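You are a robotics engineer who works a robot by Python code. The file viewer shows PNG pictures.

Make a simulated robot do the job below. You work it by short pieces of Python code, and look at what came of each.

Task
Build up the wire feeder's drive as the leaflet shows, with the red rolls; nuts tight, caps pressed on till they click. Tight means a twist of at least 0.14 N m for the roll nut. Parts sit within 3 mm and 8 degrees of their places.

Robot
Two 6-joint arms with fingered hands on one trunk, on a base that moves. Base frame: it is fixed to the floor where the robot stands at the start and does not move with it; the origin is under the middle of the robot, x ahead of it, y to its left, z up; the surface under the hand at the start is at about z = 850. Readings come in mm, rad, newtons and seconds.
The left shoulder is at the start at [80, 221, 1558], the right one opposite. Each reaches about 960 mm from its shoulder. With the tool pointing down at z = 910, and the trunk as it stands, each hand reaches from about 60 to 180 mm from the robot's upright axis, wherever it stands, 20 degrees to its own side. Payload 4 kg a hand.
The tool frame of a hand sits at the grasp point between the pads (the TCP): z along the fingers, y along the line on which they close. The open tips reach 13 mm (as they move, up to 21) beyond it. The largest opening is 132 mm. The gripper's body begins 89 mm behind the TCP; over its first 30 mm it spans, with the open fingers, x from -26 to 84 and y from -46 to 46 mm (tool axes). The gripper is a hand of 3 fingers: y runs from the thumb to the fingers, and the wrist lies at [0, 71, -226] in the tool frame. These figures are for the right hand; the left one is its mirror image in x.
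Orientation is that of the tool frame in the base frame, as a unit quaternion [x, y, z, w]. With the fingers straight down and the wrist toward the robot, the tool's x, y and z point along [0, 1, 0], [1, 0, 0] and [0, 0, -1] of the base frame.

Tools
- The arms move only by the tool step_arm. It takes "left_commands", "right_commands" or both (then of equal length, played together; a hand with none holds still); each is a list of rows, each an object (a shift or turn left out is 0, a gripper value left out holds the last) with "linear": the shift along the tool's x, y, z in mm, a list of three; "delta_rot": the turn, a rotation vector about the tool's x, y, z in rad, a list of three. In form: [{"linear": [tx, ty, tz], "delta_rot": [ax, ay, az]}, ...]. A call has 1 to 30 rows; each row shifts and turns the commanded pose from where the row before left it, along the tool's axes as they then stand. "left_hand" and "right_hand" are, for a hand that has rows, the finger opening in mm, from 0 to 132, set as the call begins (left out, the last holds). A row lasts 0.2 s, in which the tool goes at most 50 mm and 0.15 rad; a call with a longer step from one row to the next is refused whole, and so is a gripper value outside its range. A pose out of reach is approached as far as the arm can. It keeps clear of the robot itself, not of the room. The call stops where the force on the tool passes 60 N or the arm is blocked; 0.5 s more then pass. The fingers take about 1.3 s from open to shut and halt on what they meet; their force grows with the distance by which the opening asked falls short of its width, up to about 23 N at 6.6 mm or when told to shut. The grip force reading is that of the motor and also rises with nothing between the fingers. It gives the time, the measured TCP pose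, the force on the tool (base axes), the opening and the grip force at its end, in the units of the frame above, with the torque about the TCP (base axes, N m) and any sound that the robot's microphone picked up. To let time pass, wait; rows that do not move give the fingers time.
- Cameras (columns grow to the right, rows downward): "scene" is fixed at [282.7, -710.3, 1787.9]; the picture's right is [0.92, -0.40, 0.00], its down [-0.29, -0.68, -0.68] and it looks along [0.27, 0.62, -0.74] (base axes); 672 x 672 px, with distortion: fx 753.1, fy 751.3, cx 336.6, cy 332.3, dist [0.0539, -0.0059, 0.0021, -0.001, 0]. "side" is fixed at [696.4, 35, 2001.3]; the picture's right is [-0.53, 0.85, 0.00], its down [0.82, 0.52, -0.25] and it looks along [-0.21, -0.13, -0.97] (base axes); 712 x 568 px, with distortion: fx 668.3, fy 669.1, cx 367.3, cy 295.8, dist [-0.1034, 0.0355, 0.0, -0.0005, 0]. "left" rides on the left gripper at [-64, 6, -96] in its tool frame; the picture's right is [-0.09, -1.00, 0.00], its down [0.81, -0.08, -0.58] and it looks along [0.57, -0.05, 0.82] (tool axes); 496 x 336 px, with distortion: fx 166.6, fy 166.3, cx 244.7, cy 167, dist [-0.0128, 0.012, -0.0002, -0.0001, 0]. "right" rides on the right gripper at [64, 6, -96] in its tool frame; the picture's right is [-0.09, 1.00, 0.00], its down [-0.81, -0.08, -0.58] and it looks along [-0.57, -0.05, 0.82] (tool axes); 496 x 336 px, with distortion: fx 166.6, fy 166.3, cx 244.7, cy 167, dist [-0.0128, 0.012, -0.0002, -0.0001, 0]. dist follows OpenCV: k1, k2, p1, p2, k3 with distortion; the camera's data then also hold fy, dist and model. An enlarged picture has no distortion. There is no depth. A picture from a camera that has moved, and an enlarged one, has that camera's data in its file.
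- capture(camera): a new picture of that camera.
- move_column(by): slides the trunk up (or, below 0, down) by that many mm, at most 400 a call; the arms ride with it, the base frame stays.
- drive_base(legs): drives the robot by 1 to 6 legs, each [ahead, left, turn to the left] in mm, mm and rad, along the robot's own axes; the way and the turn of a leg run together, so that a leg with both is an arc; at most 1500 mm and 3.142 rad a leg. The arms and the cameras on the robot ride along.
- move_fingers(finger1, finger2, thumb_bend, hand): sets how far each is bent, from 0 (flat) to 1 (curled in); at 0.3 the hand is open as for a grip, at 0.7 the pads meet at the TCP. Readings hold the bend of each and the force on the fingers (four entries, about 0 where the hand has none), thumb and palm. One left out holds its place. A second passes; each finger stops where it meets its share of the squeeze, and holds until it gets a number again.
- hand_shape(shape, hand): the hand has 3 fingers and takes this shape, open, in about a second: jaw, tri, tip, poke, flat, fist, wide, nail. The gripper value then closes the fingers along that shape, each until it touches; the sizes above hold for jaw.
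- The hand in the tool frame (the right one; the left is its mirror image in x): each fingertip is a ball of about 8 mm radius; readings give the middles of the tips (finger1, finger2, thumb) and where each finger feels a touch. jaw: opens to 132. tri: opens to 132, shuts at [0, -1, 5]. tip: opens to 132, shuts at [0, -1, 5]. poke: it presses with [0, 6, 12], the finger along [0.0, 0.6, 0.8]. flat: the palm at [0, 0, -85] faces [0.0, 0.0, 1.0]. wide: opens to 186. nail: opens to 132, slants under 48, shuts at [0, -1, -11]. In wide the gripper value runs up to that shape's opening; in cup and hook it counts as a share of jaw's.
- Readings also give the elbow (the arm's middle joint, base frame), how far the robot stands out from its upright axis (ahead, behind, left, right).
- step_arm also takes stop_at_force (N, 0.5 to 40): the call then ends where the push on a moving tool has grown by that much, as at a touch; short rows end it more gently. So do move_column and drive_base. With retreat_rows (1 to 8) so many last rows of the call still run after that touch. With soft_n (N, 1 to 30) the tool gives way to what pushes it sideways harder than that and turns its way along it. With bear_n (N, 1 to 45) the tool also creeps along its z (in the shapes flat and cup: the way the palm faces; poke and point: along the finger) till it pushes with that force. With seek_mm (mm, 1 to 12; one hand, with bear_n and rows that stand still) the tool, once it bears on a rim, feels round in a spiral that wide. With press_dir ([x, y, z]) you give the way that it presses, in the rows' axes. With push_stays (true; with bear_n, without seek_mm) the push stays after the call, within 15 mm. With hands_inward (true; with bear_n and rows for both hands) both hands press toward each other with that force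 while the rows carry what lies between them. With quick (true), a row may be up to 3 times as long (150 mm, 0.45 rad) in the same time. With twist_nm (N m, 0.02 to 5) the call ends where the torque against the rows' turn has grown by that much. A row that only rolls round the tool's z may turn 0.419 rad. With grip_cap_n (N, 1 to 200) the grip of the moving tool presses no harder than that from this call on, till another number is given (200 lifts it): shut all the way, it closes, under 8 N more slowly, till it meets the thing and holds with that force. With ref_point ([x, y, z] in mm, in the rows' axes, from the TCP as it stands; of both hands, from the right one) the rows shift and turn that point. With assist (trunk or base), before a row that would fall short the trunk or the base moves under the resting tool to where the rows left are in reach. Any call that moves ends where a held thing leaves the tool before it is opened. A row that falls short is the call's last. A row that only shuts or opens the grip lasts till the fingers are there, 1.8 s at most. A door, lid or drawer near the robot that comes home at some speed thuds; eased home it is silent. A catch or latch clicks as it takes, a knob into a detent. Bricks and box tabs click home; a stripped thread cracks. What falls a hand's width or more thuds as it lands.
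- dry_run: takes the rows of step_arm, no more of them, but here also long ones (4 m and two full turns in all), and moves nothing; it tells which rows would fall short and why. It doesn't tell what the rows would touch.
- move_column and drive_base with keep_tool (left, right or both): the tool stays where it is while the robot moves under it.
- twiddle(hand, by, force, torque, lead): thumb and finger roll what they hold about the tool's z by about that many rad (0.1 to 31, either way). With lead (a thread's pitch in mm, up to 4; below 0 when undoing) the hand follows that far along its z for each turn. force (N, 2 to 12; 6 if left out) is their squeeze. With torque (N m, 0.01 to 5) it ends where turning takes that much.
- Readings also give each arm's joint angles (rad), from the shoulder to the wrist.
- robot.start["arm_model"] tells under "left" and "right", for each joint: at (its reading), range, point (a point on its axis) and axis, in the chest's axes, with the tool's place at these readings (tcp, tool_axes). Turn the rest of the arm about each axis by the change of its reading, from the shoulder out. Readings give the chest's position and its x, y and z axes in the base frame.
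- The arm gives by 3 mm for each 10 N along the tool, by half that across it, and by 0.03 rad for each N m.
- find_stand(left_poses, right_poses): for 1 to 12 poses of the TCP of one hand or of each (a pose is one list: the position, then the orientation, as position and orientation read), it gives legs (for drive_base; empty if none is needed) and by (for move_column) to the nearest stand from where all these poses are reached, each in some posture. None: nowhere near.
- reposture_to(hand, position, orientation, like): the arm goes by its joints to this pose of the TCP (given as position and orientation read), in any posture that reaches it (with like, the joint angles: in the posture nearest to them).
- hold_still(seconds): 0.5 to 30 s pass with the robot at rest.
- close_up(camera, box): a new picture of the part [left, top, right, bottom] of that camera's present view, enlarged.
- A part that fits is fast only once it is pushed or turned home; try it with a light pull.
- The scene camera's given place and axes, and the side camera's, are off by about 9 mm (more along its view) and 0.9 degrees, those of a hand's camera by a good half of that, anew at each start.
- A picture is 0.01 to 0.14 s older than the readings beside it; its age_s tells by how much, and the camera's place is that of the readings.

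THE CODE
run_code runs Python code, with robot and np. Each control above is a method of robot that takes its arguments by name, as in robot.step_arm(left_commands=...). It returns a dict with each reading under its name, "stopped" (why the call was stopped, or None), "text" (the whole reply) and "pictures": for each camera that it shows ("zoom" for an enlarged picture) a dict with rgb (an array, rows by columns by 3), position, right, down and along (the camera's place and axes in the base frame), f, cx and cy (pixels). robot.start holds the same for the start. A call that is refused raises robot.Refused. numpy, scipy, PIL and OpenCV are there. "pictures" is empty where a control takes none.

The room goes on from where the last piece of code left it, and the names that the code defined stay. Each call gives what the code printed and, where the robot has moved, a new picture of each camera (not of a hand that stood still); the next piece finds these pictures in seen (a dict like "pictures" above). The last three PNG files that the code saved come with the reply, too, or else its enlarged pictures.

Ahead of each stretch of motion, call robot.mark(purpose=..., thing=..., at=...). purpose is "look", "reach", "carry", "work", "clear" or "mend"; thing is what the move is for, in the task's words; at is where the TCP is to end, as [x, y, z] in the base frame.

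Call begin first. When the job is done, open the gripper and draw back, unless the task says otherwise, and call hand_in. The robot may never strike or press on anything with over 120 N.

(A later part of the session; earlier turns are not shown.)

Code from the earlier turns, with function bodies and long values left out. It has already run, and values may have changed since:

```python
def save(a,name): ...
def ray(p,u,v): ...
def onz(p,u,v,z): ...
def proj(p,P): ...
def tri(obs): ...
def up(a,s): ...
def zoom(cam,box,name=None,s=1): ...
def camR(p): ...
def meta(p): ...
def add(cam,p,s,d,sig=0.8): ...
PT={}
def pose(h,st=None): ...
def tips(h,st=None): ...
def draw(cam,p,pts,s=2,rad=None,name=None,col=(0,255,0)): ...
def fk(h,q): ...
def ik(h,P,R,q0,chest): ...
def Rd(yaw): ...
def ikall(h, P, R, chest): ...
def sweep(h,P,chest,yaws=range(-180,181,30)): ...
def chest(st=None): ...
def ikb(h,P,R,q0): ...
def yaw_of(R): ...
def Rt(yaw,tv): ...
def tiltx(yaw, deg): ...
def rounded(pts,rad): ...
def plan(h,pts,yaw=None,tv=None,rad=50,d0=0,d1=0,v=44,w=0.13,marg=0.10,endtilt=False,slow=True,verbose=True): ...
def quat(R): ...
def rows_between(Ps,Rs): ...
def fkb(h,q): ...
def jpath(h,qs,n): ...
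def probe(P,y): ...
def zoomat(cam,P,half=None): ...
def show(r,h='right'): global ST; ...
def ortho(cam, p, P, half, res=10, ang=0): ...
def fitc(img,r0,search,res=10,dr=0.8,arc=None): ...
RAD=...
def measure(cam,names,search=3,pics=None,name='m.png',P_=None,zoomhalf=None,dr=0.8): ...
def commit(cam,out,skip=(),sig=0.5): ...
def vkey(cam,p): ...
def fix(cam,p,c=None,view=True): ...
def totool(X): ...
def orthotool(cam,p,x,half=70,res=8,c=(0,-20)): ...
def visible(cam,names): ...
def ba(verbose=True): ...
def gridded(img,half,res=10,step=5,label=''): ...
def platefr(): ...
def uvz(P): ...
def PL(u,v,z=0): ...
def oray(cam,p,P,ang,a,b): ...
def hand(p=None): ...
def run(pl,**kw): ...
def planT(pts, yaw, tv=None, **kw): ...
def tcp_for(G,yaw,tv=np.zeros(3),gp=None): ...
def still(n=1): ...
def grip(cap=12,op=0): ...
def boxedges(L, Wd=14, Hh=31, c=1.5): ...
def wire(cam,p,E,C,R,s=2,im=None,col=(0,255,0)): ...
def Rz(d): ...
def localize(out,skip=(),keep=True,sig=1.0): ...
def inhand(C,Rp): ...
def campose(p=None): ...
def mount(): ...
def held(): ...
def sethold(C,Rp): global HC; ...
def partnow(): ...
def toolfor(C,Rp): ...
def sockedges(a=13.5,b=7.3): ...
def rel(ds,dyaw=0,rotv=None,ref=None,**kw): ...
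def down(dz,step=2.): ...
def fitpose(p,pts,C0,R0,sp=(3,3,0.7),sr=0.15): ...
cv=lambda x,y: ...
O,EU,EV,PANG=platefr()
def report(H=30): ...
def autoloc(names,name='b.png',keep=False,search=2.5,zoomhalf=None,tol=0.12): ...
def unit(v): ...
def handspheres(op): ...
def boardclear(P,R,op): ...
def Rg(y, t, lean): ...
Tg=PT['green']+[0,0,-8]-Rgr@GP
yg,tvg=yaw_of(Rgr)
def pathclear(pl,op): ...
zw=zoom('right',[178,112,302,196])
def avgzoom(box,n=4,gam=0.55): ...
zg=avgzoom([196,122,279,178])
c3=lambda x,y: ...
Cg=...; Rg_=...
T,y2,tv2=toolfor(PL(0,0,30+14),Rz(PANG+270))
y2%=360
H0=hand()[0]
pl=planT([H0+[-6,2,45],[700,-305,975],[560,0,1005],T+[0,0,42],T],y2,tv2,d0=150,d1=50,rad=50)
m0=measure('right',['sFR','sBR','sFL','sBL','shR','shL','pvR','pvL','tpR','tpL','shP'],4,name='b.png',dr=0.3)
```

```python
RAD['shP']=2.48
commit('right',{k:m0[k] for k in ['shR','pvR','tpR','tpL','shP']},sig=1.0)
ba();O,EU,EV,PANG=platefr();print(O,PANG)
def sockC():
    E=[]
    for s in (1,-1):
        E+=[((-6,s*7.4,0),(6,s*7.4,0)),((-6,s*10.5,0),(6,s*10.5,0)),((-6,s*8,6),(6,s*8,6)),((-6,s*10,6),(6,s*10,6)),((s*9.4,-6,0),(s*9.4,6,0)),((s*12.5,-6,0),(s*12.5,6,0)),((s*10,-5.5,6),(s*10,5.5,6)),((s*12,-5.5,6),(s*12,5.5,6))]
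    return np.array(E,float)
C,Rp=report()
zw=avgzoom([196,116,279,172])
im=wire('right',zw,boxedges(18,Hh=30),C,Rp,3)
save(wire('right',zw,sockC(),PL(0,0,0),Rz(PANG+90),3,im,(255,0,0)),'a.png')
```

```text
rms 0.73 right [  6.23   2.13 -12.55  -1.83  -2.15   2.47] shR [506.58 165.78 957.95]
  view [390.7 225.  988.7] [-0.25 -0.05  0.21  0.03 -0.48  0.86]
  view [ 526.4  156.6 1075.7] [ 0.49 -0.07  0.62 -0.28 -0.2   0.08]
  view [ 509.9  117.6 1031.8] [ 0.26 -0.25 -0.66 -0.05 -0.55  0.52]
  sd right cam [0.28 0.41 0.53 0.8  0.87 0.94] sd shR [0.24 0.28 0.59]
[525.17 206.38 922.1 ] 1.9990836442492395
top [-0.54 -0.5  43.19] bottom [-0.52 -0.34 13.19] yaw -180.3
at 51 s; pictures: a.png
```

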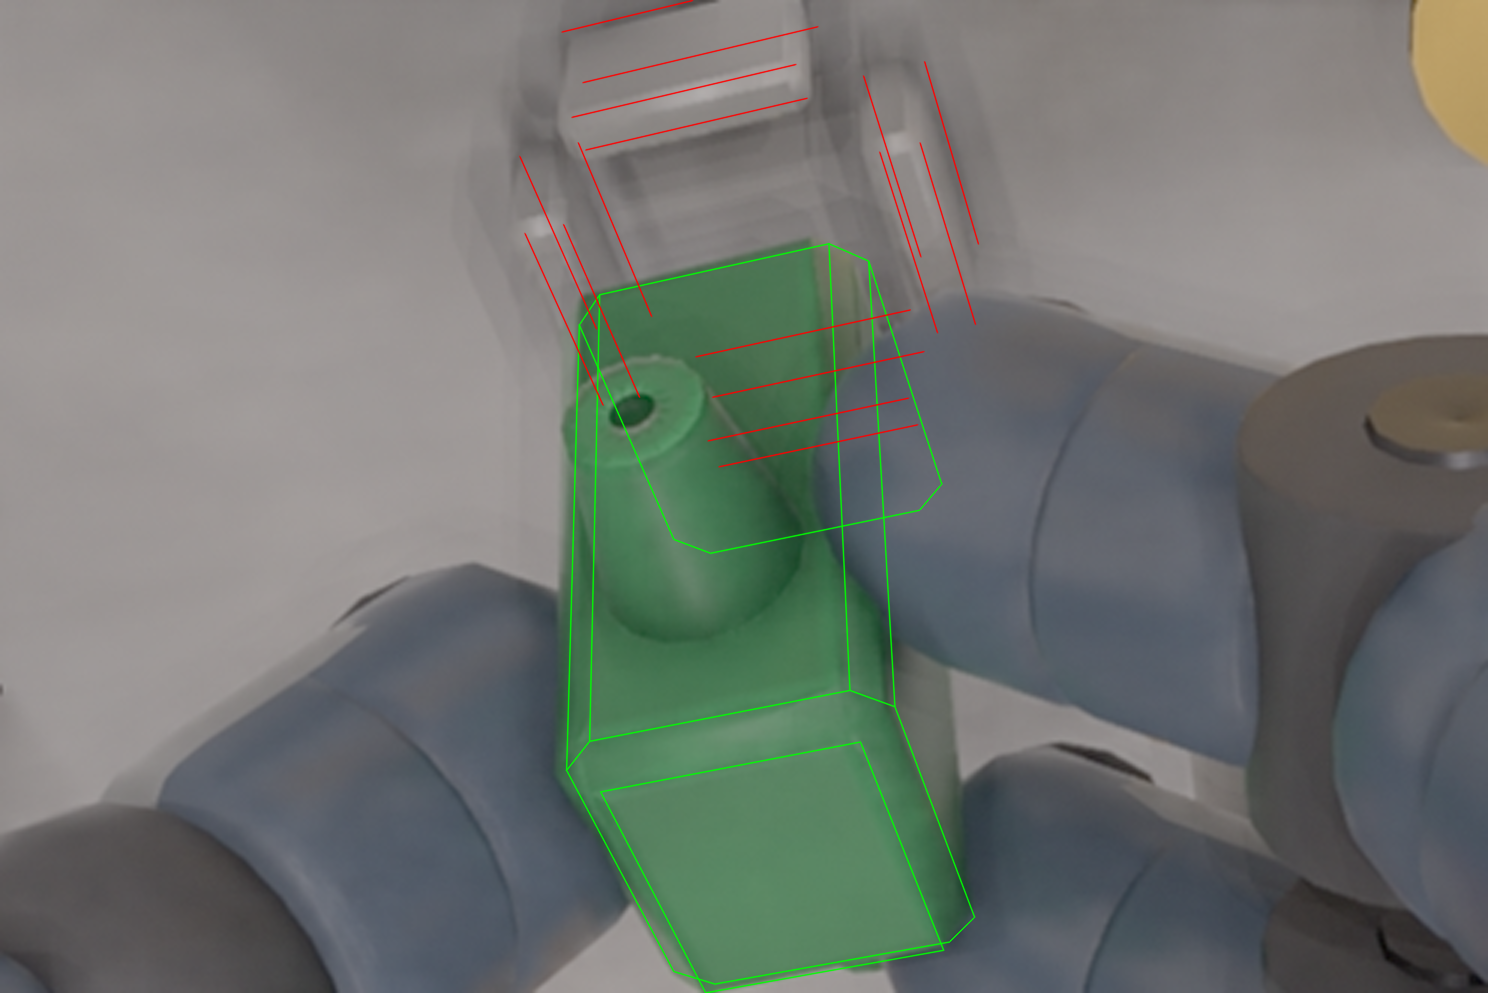

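```python
Cg,Rg_=fitpose(zw,[((9,5.5,-28.5),c3(581,293)),((9,-5.5,-28.5),c3(812,239)),((7.5,7,-1.5),c3(558,769)),((7.5,-7,-1.5),c3(886,706)),((9,-5.5,-1.5),c3(840,690)),((-7.5,5.5,0),c3(699,992)),((-7.5,-5.5,0),c3(937,950))],C,Rp,sp=(1,1,0.3),sr=0.03)
sethold(Cg,Rg_);C,Rp=report()
b=uvz(C+Rp@[0,0,-30]);d=-b[0]*EU+(0.2-b[1])*EV
robot.mark(purpose='carry',thing='green wire guide',at=list(pose('right')[0]+d+[0,0,-13]))
rel([d+[0,0,-3],[0,0,-3]])
autoloc(['shR','pvR','tpL','shP'],zoomhalf=45)
C,Rp=report()
zw=avgzoom([196,116,279,172])
im=wire('right',zw,boxedges(18,Hh=30),C,Rp,3)
save(wire('right',zw,sockC(),PL(0,0,0),Rz(PANG+90),3,im,(255,0,0)),'a.png')
```

```text
shift [0.25 0.28 0.08] turn deg [ 0.74 -0.6   0.07] res [ 0.5 -0.  -0.   0.1 -0.2  1.3 -0.  -0.2  0.3 -0.1 -0.2  0.1 -0.2 -1. ]
top [-0.28 -0.22 43.28] bottom [ 0.04  0.33 13.28] yaw -180.3
t 52.2 stopped: None | P [528.8 206.8 953.7] yaw 172.8 tilt [18.05 -2.04  0.  ] | F [0.7, -0.4, -0.2] T [0.01, 0.0, -0.02] | open 10.3 grip 11.9
   tips [[11.9, 13.2, 4.4], [-11.6, 12.9, 4.8], [0.2, -12.3, 3.7]] ff [6.5, 5.7, 0.0, 0.0, 11.3, 0.0] q [-1.185, 0.033, 0.0, 1.527, -0.654, -1.155, -1.567]
   >> right_touch: [[11.6, 7.2, 4.5], [-8.1, 9.8, 5.5], [1.2, -5.0, 3.3]] | right joints allow a turn about the tool's z of: [5.061, -1.047]
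skipped ['shP']
view [ 0.22  0.69  0.43 -0.36  0.14  0.24] resid {'shR': 0.2, 'pvR': 0.1, 'tpL': 0.0}
top [-0.44 -0.11 37.87] bottom [-0.14  0.45  7.87] yaw -180.3
at 52 s; pictures: scene, right, side, b.png, a.png
```

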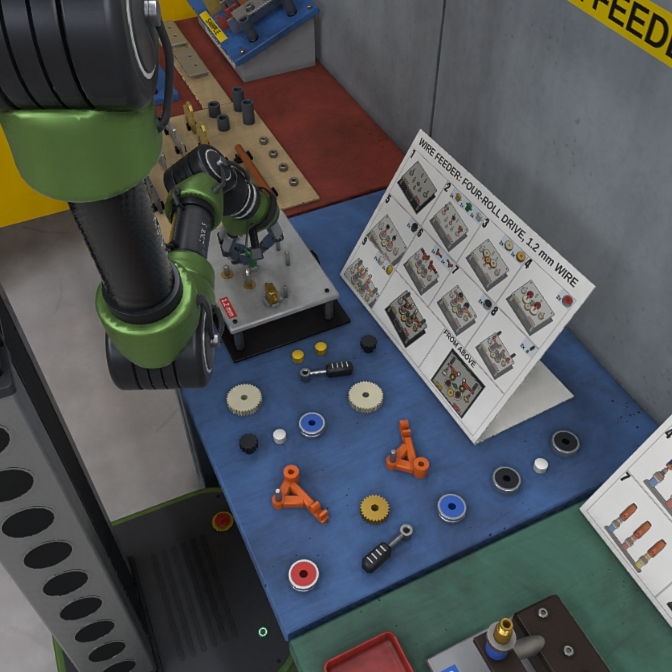

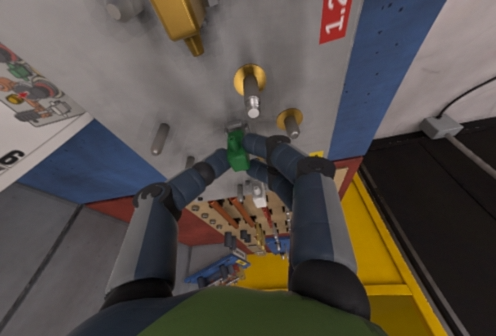

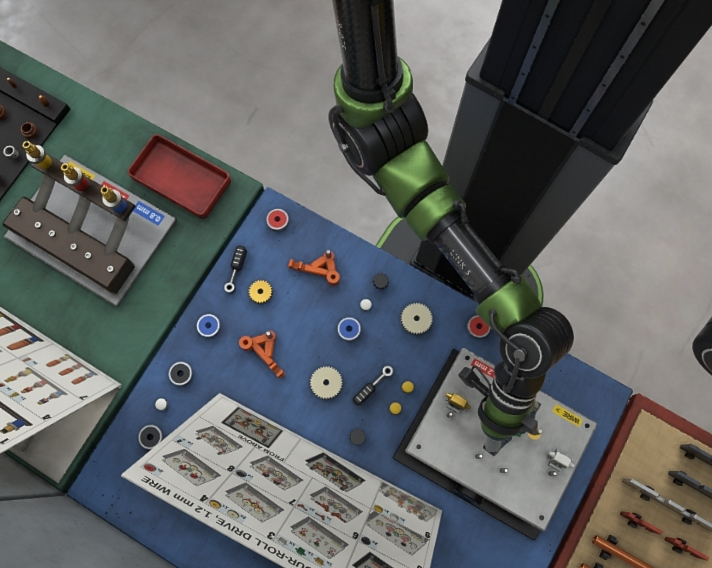

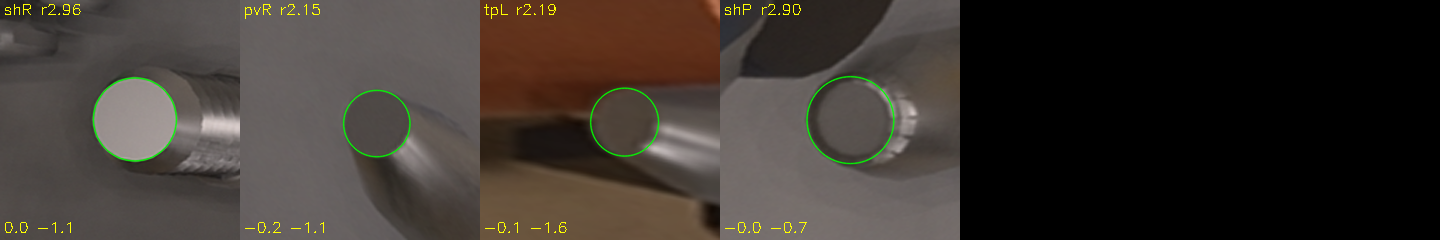

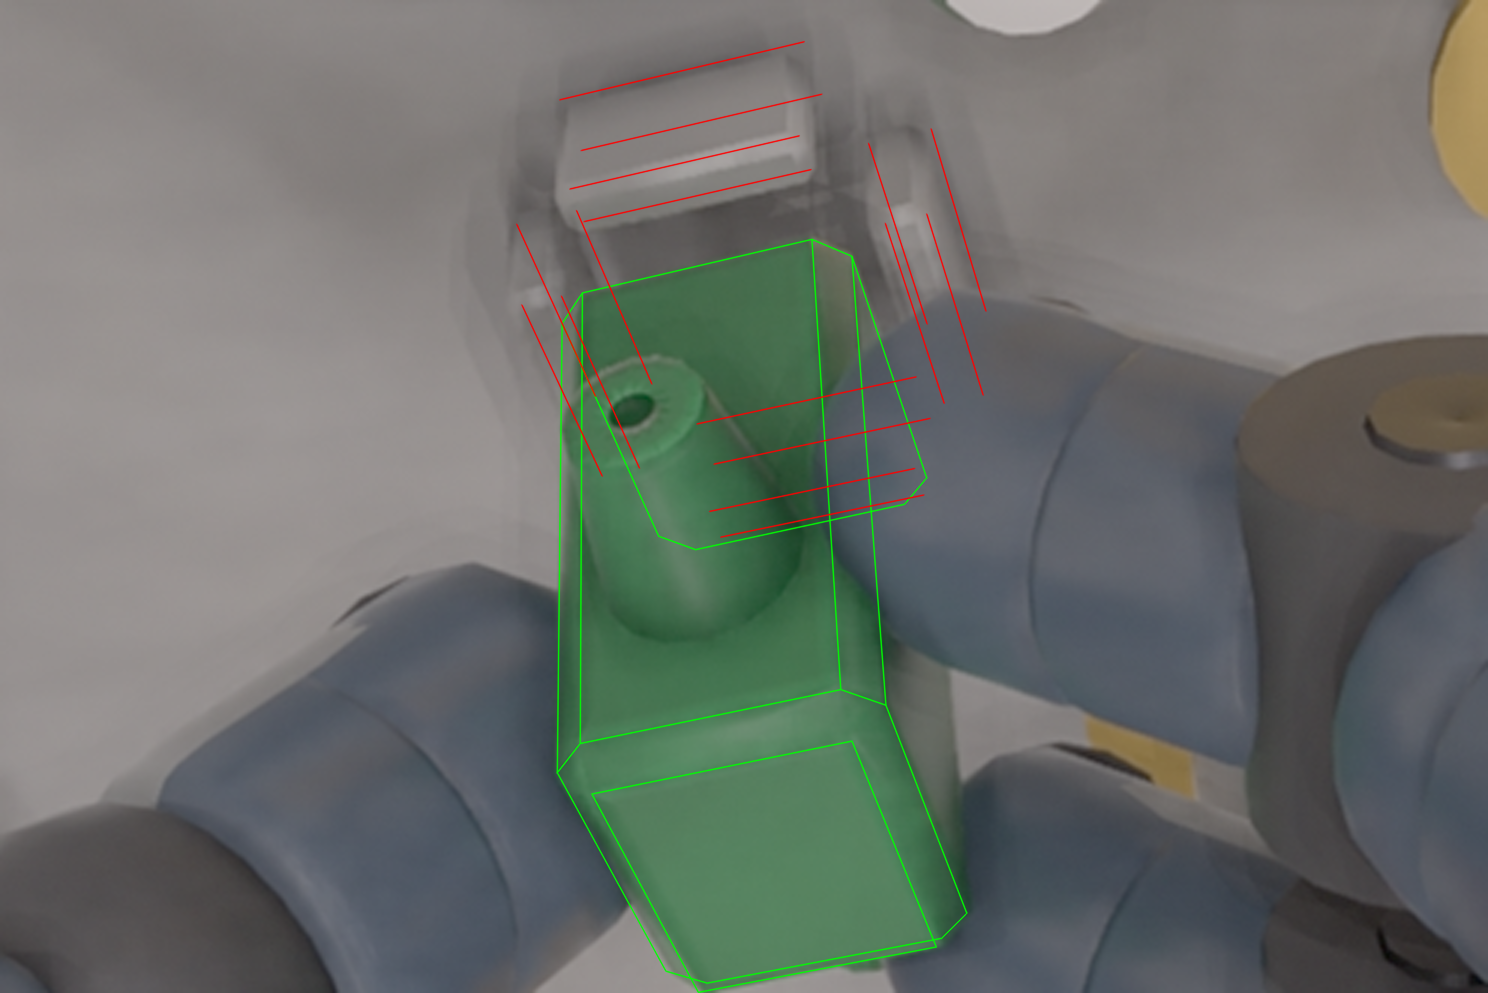

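```python
robot.mark(purpose='work',thing='green wire guide',at=list(pose('right')[0]+[0,0,-8]))
rel(down(12,2),stop_at_force=8)
autoloc(['shR','pvR','tpL'],zoomhalf=45,name=None)
C,Rp=report()
zw=avgzoom([196,116,279,172])
im=wire('right',zw,boxedges(18,Hh=30),PL(0,0,30),Rz(PANG+90),3)
save(wire('right',zw,sockC(),PL(0,0,0),Rz(PANG+90),3,im,(255,0,0)),'a.png')
```

```text
t 53.7 stopped: stopped in row 5 (right hand): the force on the tool changed by as much as was asked; the commanded pose now lies on the row's line, as far along as the tool got | P [528.3 207.5 952.9] yaw 172.8 tilt [18.05 -2.04  0.  ] | F [-0.8, 0.7, 3.2] T [-0.01, -0.02, -0.03] | open 9.3 grip 12.5
   tips [[11.9, 12.4, 4.7], [-11.6, 12.9, 4.8], [0.2, -11.5, 3.4]] ff [6.1, 6.3, 0.0, 0.1, 10.1, 0.0] q [-1.185, 0.037, 0.0, 1.518, -0.654, -1.15, -1.564]
   >> right_touch: [[10.5, 7.3, 4.9], [-7.5, 9.1, 3.8], [1.0, -5.8, 3.5]] | right joints allow a turn about the tool's z of: [5.061, -1.047] | stopped in row 5 (right hand): the force on the tool changed by as much as was asked; the commanded pose now lies on the row's line, as far along as the tool got
view [ 0.94  0.76  0.54  0.26 -0.01  0.3 ] resid {'shR': 0.4, 'pvR': 0.1, 'tpL': 0.5}
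top [-0.91  0.38 35.78] bottom [-0.62  0.91  5.79] yaw -180.3
at 54 s; pictures: scene, side, a.png
```

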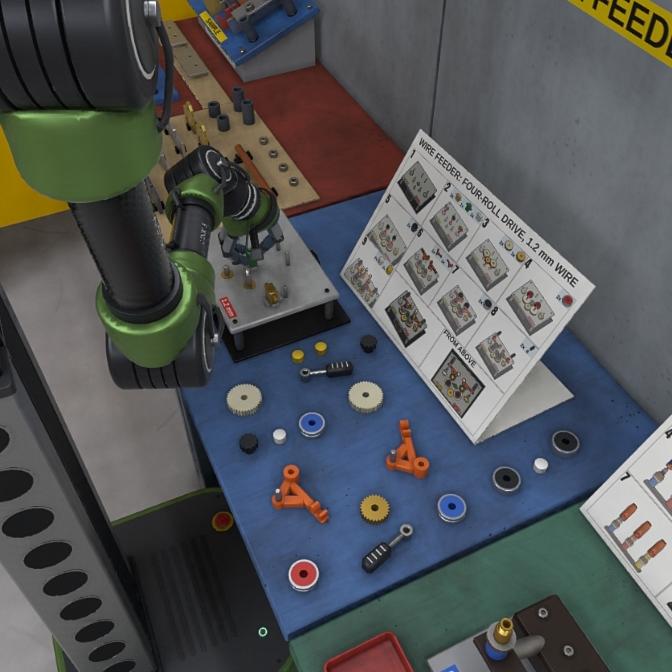

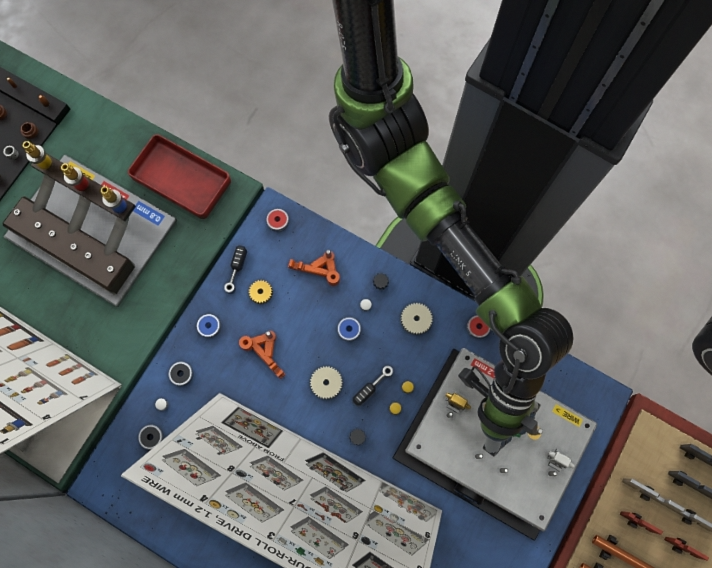

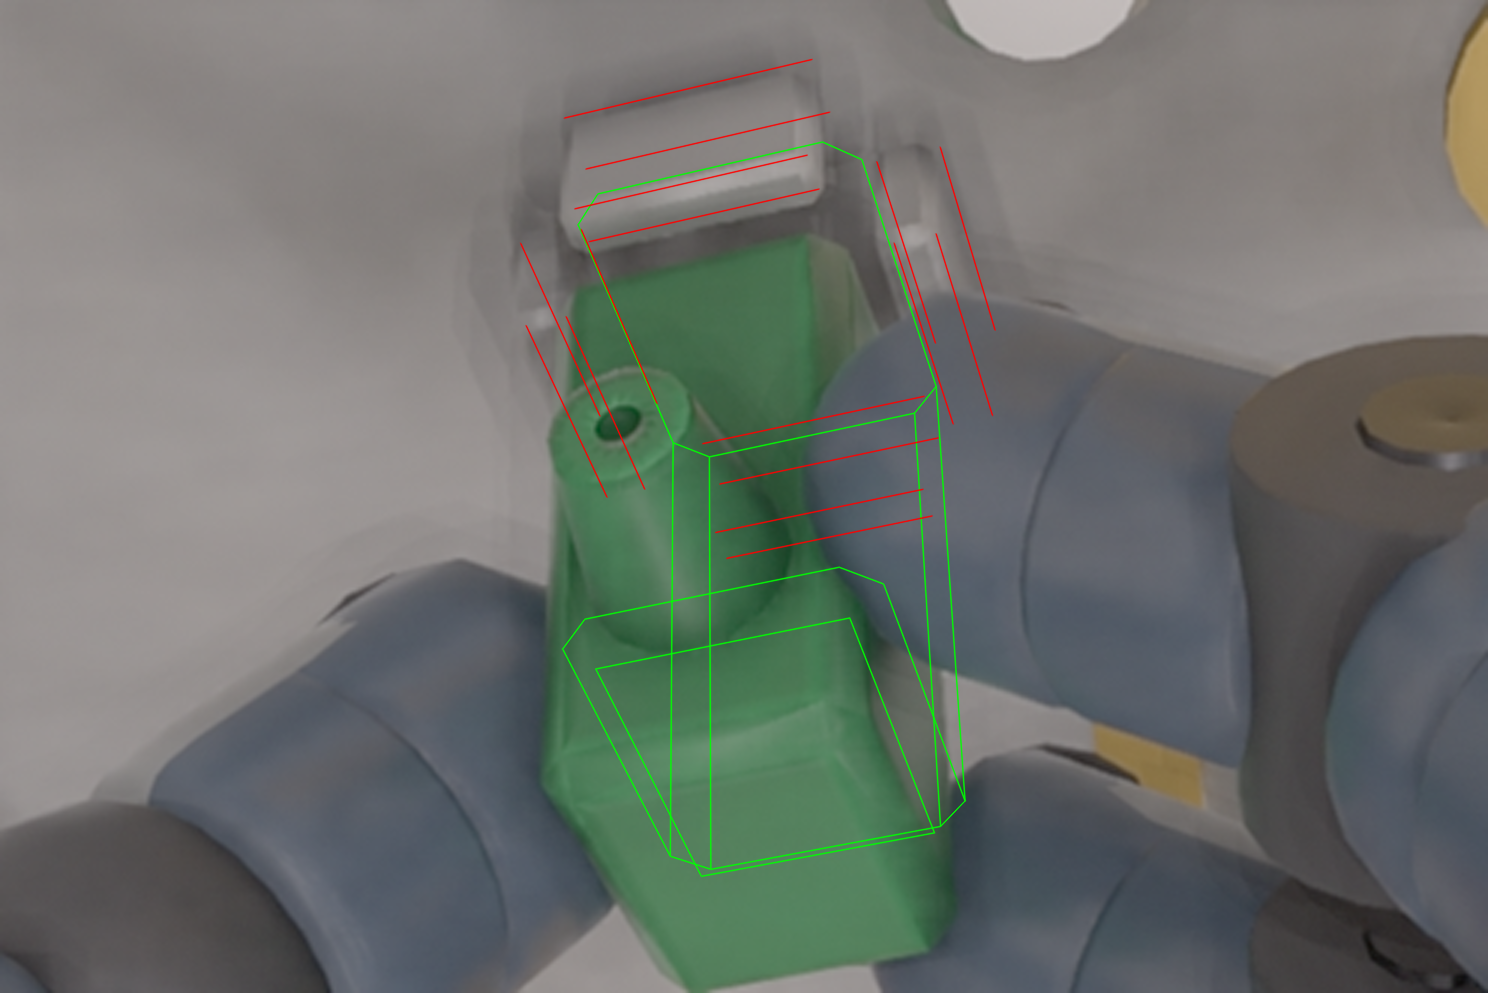

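```python
Cg,Rg_=fitpose(zw,[((9,5.5,-28.5),c3(576,289)),((9,-5.5,-28.5),c3(807,234)),((7.5,7,-1.5),c3(543,781)),((7.5,-7,-1.5),c3(870,715)),((9,-5.5,-1.5),c3(824,703)),((-7.5,5.5,0),c3(693,992)),((-7.5,-5.5,0),c3(930,951))],C,Rp,sp=(1,1,0.5),sr=0.04)
sethold(Cg,Rg_);C,Rp=report()
b=uvz(C+Rp@[0,0,-30]);d=(-0.2-b[0])*EU+(0.1-b[1])*EV;print(d)
robot.mark(purpose='work',thing='green wire guide',at=list(pose('right')[0]+d+[0,0,-6]))
rel([d+[0,0,2.0],[0,0,0]]+down(11,1.5),stop_at_force=4)
autoloc(['shR','pvR','tpL'],zoomhalf=45,name=None)
C,Rp=report()
zw=avgzoom([196,116,279,172])
im=wire('right',zw,boxedges(18,Hh=30),C,Rp,3)
save(wire('right',zw,sockC(),PL(0,0,0),Rz(PANG+90),3,im,(255,0,0)),'a.png')
```

```text
shift [0.04 0.48 0.24] turn deg [-1.34 -1.42  1.4 ] res [ 0.4 -0.1 -0.2  0.1  0.2  0.3  0.   0.3  0.  -0.7 -0.1  0.4 -0.3 -0.5]
top [-0.88  0.86 36.03] bottom [0.16 0.69 6.05] yaw -178.9
[-0.61  0.34 -0.  ]
t 55.6 stopped: stopped in row 7 (right hand): the force on the tool changed by as much as was asked; the commanded pose now lies on the row's line, as far along as the tool got | P [527.9 204.9 951.2] yaw 172.8 tilt [18.05 -2.04  0.  ] | F [-0.1, 0.1, 0.7] T [0.02, 0.03, 0.04] | open 10.4 grip 12.2
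   tips [[12.1, 11.6, 3.1], [-11.6, 12.9, 4.8], [0.0, -11.9, 2.7]] ff [6.4, 6.4, 0.0, 0.0, 11.4, 0.0] q [-1.185, 0.035, 0.0, 1.522, -0.654, -1.15, -1.564]
   >> right_touch: [[11.8, 7.8, 4.9], [-8.0, 9.0, 4.5], [1.1, -6.4, 2.7]] | right joints allow a turn about the tool's z of: [5.061, -1.047] | stopped in row 7 (right hand): the force on the tool changed by as much as was asked; the commanded pose now lies on the row's line, as far along as the tool got
view [-0.26  0.14 -0.02 -0.19 -0.4   0.19] resid {'shR': 0.0, 'pvR': 0.0, 'tpL': 0.2}
top [-0.04  0.64 36.02] bottom [1.03 0.48 6.04] yaw -178.9
at 56 s; pictures: scene, side, a.png
```

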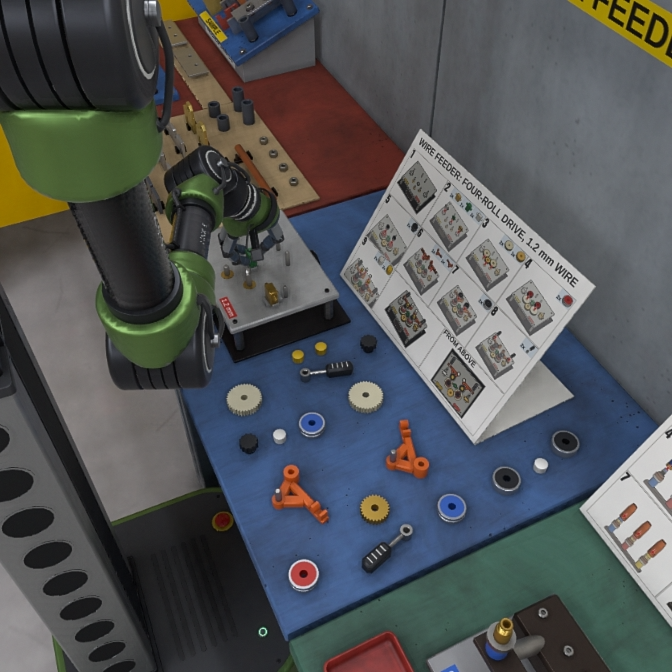

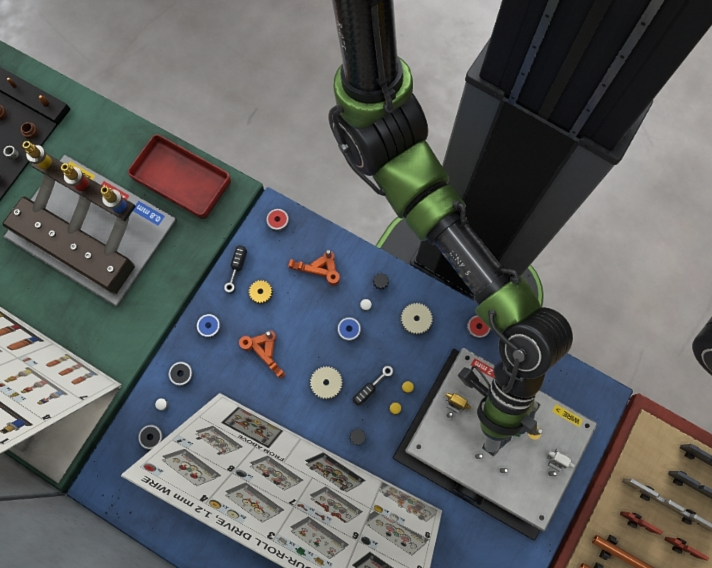

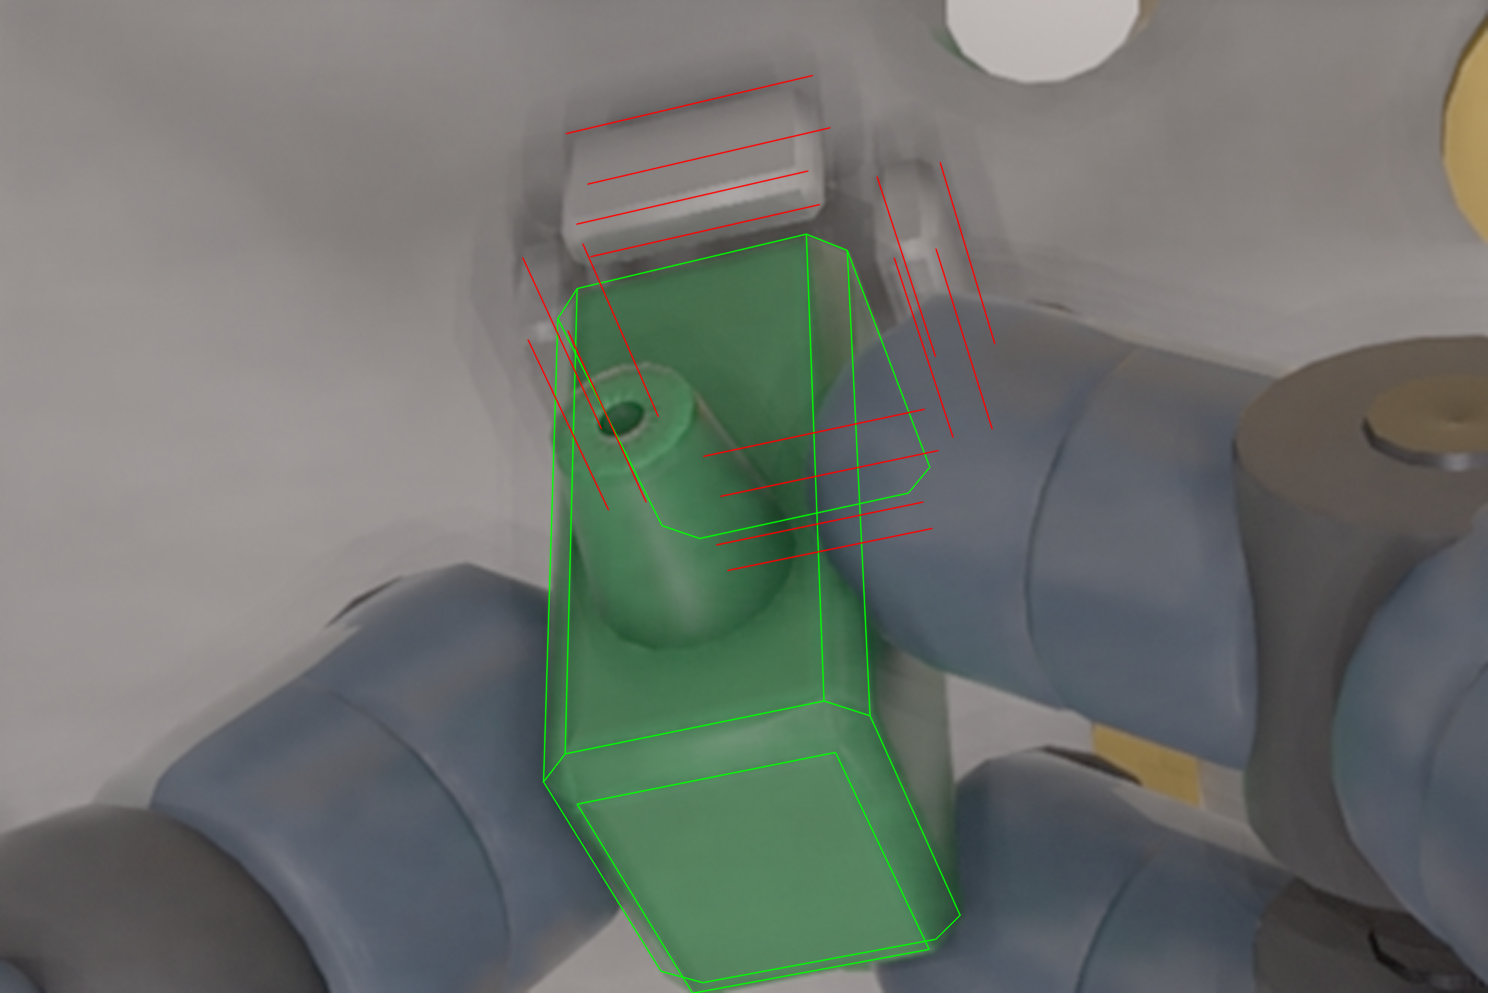

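```python
b=uvz(C+Rp@[0,0,-30]);d=(-0.25-b[0])*EU+(0.15-b[1])*EV;print(d)
rel([d+[0,0,0.6],[0,0,0]],dyaw=-1.1)
autoloc(['shR','pvR','tpL'],zoomhalf=45,name=None)
C,Rp=report()
zw=avgzoom([196,116,279,172])
im=wire('right',zw,boxedges(18,Hh=30),C,Rp,3)
save(wire('right',zw,sockC(),PL(0,0,0),Rz(PANG+90),3,im,(255,0,0)),'a.png')
```

```text
[-0.38  1.27 -0.  ]
t 56.3 stopped: None | P [527.9 206.9 951.6] yaw 171.9 tilt [17.95 -2.25  0.  ] | F [0.1, -0.3, 0.0] T [0.01, -0.02, -0.03] | open 10.4 grip 11.9
   tips [[12.1, 11.6, 3.1], [-11.6, 12.9, 4.8], [0.0, -11.9, 2.7]] ff [6.2, 6.2, 0.0, 0.0, 11.3, 0.1] q [-1.189, 0.04, 0.0, 1.517, -0.66, -1.166, -1.55]
   >> right_touch: [[10.6, 7.3, 5.4], [-7.4, 7.6, 5.1], [0.3, -6.7, 3.4]] | right joints allow a turn about the tool's z of: [5.061, -1.047]
view [ 0.52  0.18 -1.12 -0.48  0.61 -0.82] resid {'shR': 0.3, 'pvR': 0.4, 'tpL': 0.4}
top [-0.89  0.42 36.09] bottom [0.26 0.18 6.11] yaw -179.8
at 56 s; pictures: scene, side, a.png
```

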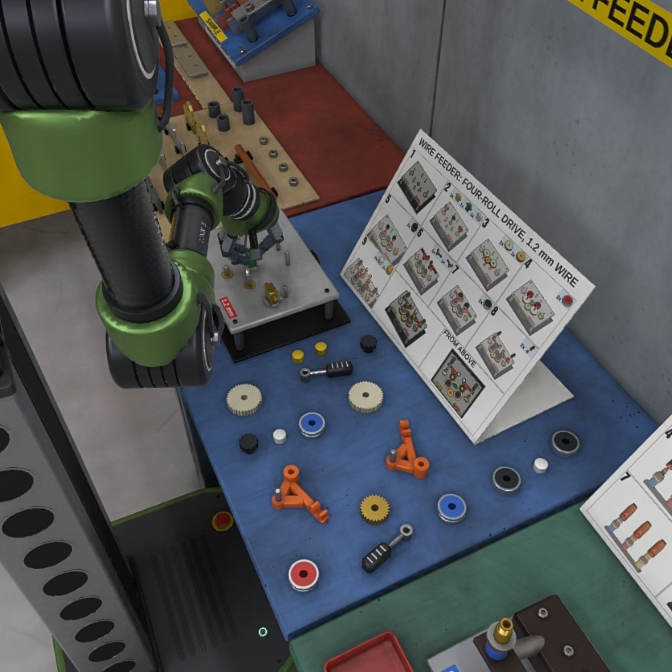

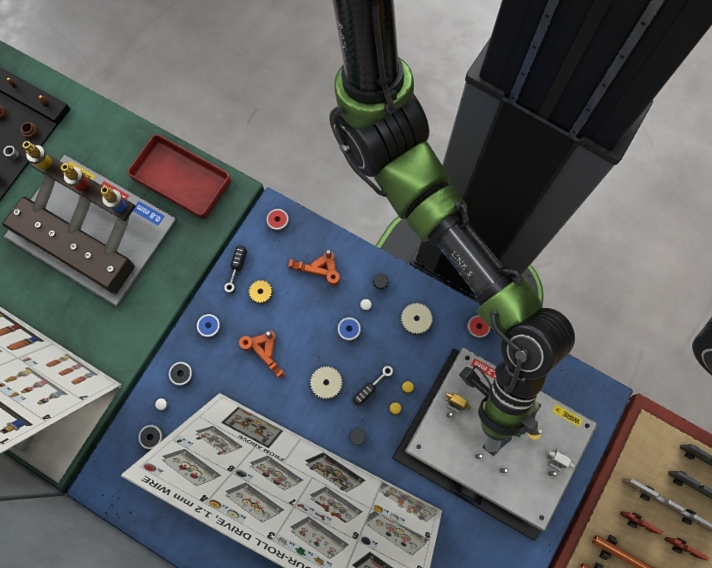

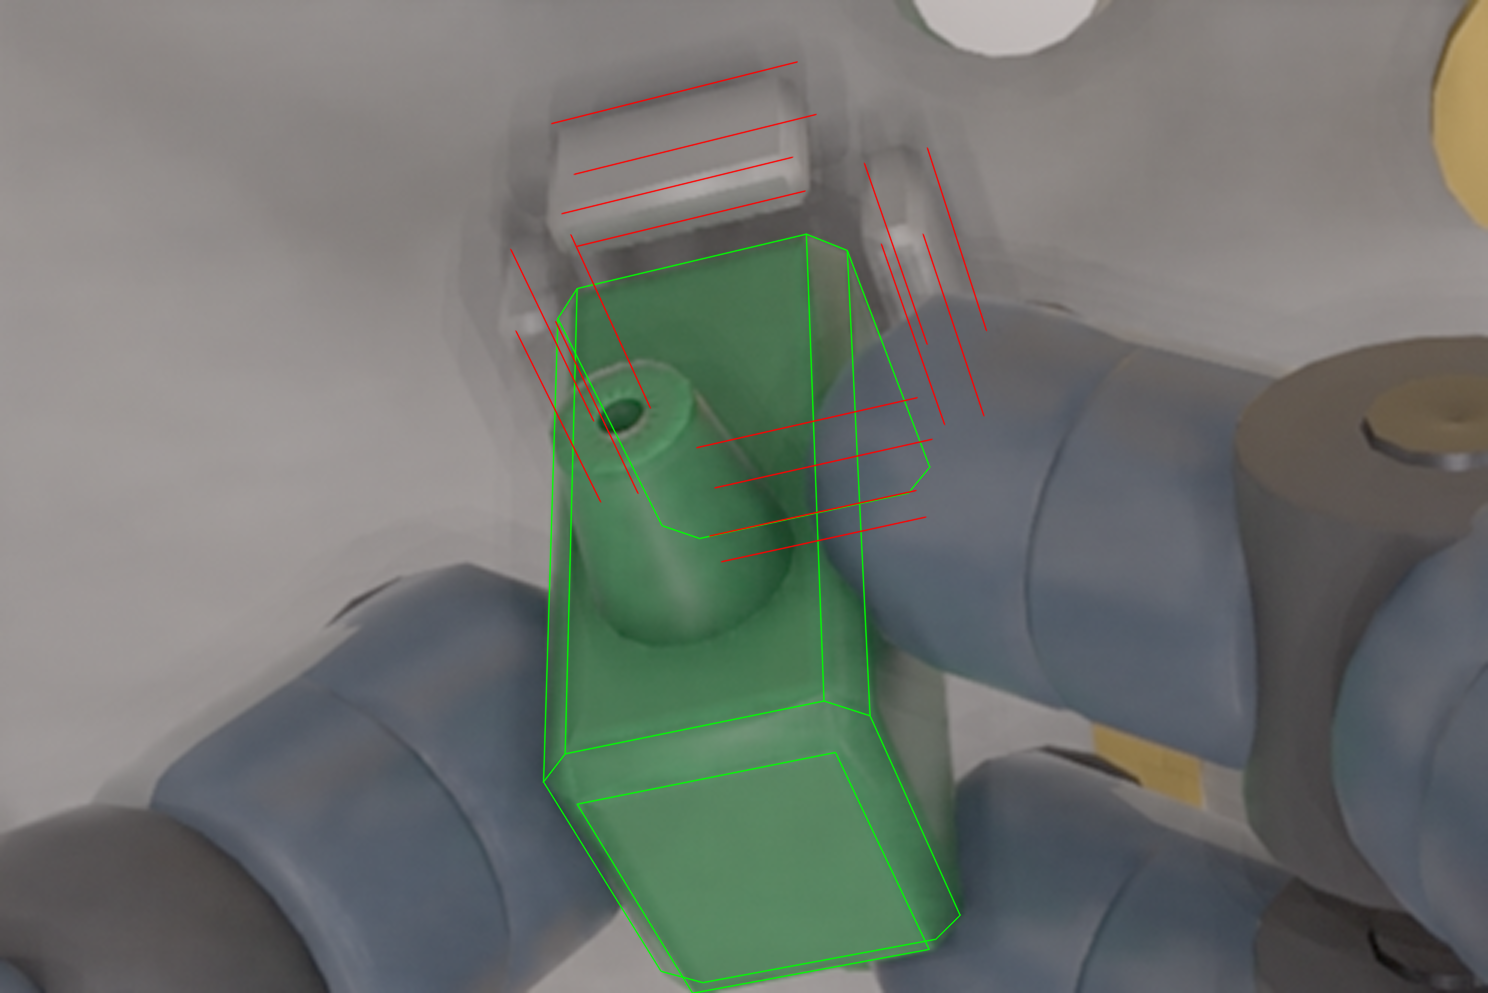

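```python
rel([-0.35*EU+[0,0,0.1],[0,0,-0.7],[0,0,-0.8]]+down(8,1.6),stop_at_force=5)
autoloc(['shR','pvR','tpL'],zoomhalf=45,name=None)
C,Rp=report()
zw=avgzoom([196,116,279,172])
im=wire('right',zw,boxedges(18,Hh=30),C,Rp,3)
save(wire('right',zw,sockC(),PL(0,0,0),Rz(PANG+90),3,im,(255,0,0)),'a.png')
```

```text
t 58.7 stopped: stopped in row 8 (right hand): the force on the tool changed by as much as was asked; the commanded pose now lies on the row's line, as far along as the tool got | P [527.3 206.5 946.8] yaw 171.8 tilt [17.76 -2.42  0.  ] | F [1.4, -1.7, 0.4] T [-0.01, -0.03, 0.01] | open 9.2 grip 11.5
   tips [[12.1, 11.6, 3.1], [-11.2, 12.7, 3.7], [-0.4, -12.1, 3.5]] ff [5.4, 5.5, 0.0, 0.0, 10.5, 0.0] q [-1.192, 0.045, 0.0, 1.491, -0.667, -1.154, -1.534]
   >> right_touch: [[11.4, 7.2, 5.1], [-7.4, 8.3, 4.0], [1.1, -5.8, 4.2]] | right joints allow a turn about the tool's z of: [5.061, -1.047] | stopped in row 8 (right hand): the force on the tool changed by as much as was asked; the commanded pose now lies on the row's line, as far along as the tool got
skipped ['tpL']
view [-0.27 -0.08  0.06  0.05 -0.09 -0.04] resid {'shR': 0.1, 'pvR': 0.0}
top [-2.01  0.2  29.7 ] bottom [-0.85 -0.02 -0.28] yaw -179.9
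at 59 s; pictures: scene, right, side, a.png
```

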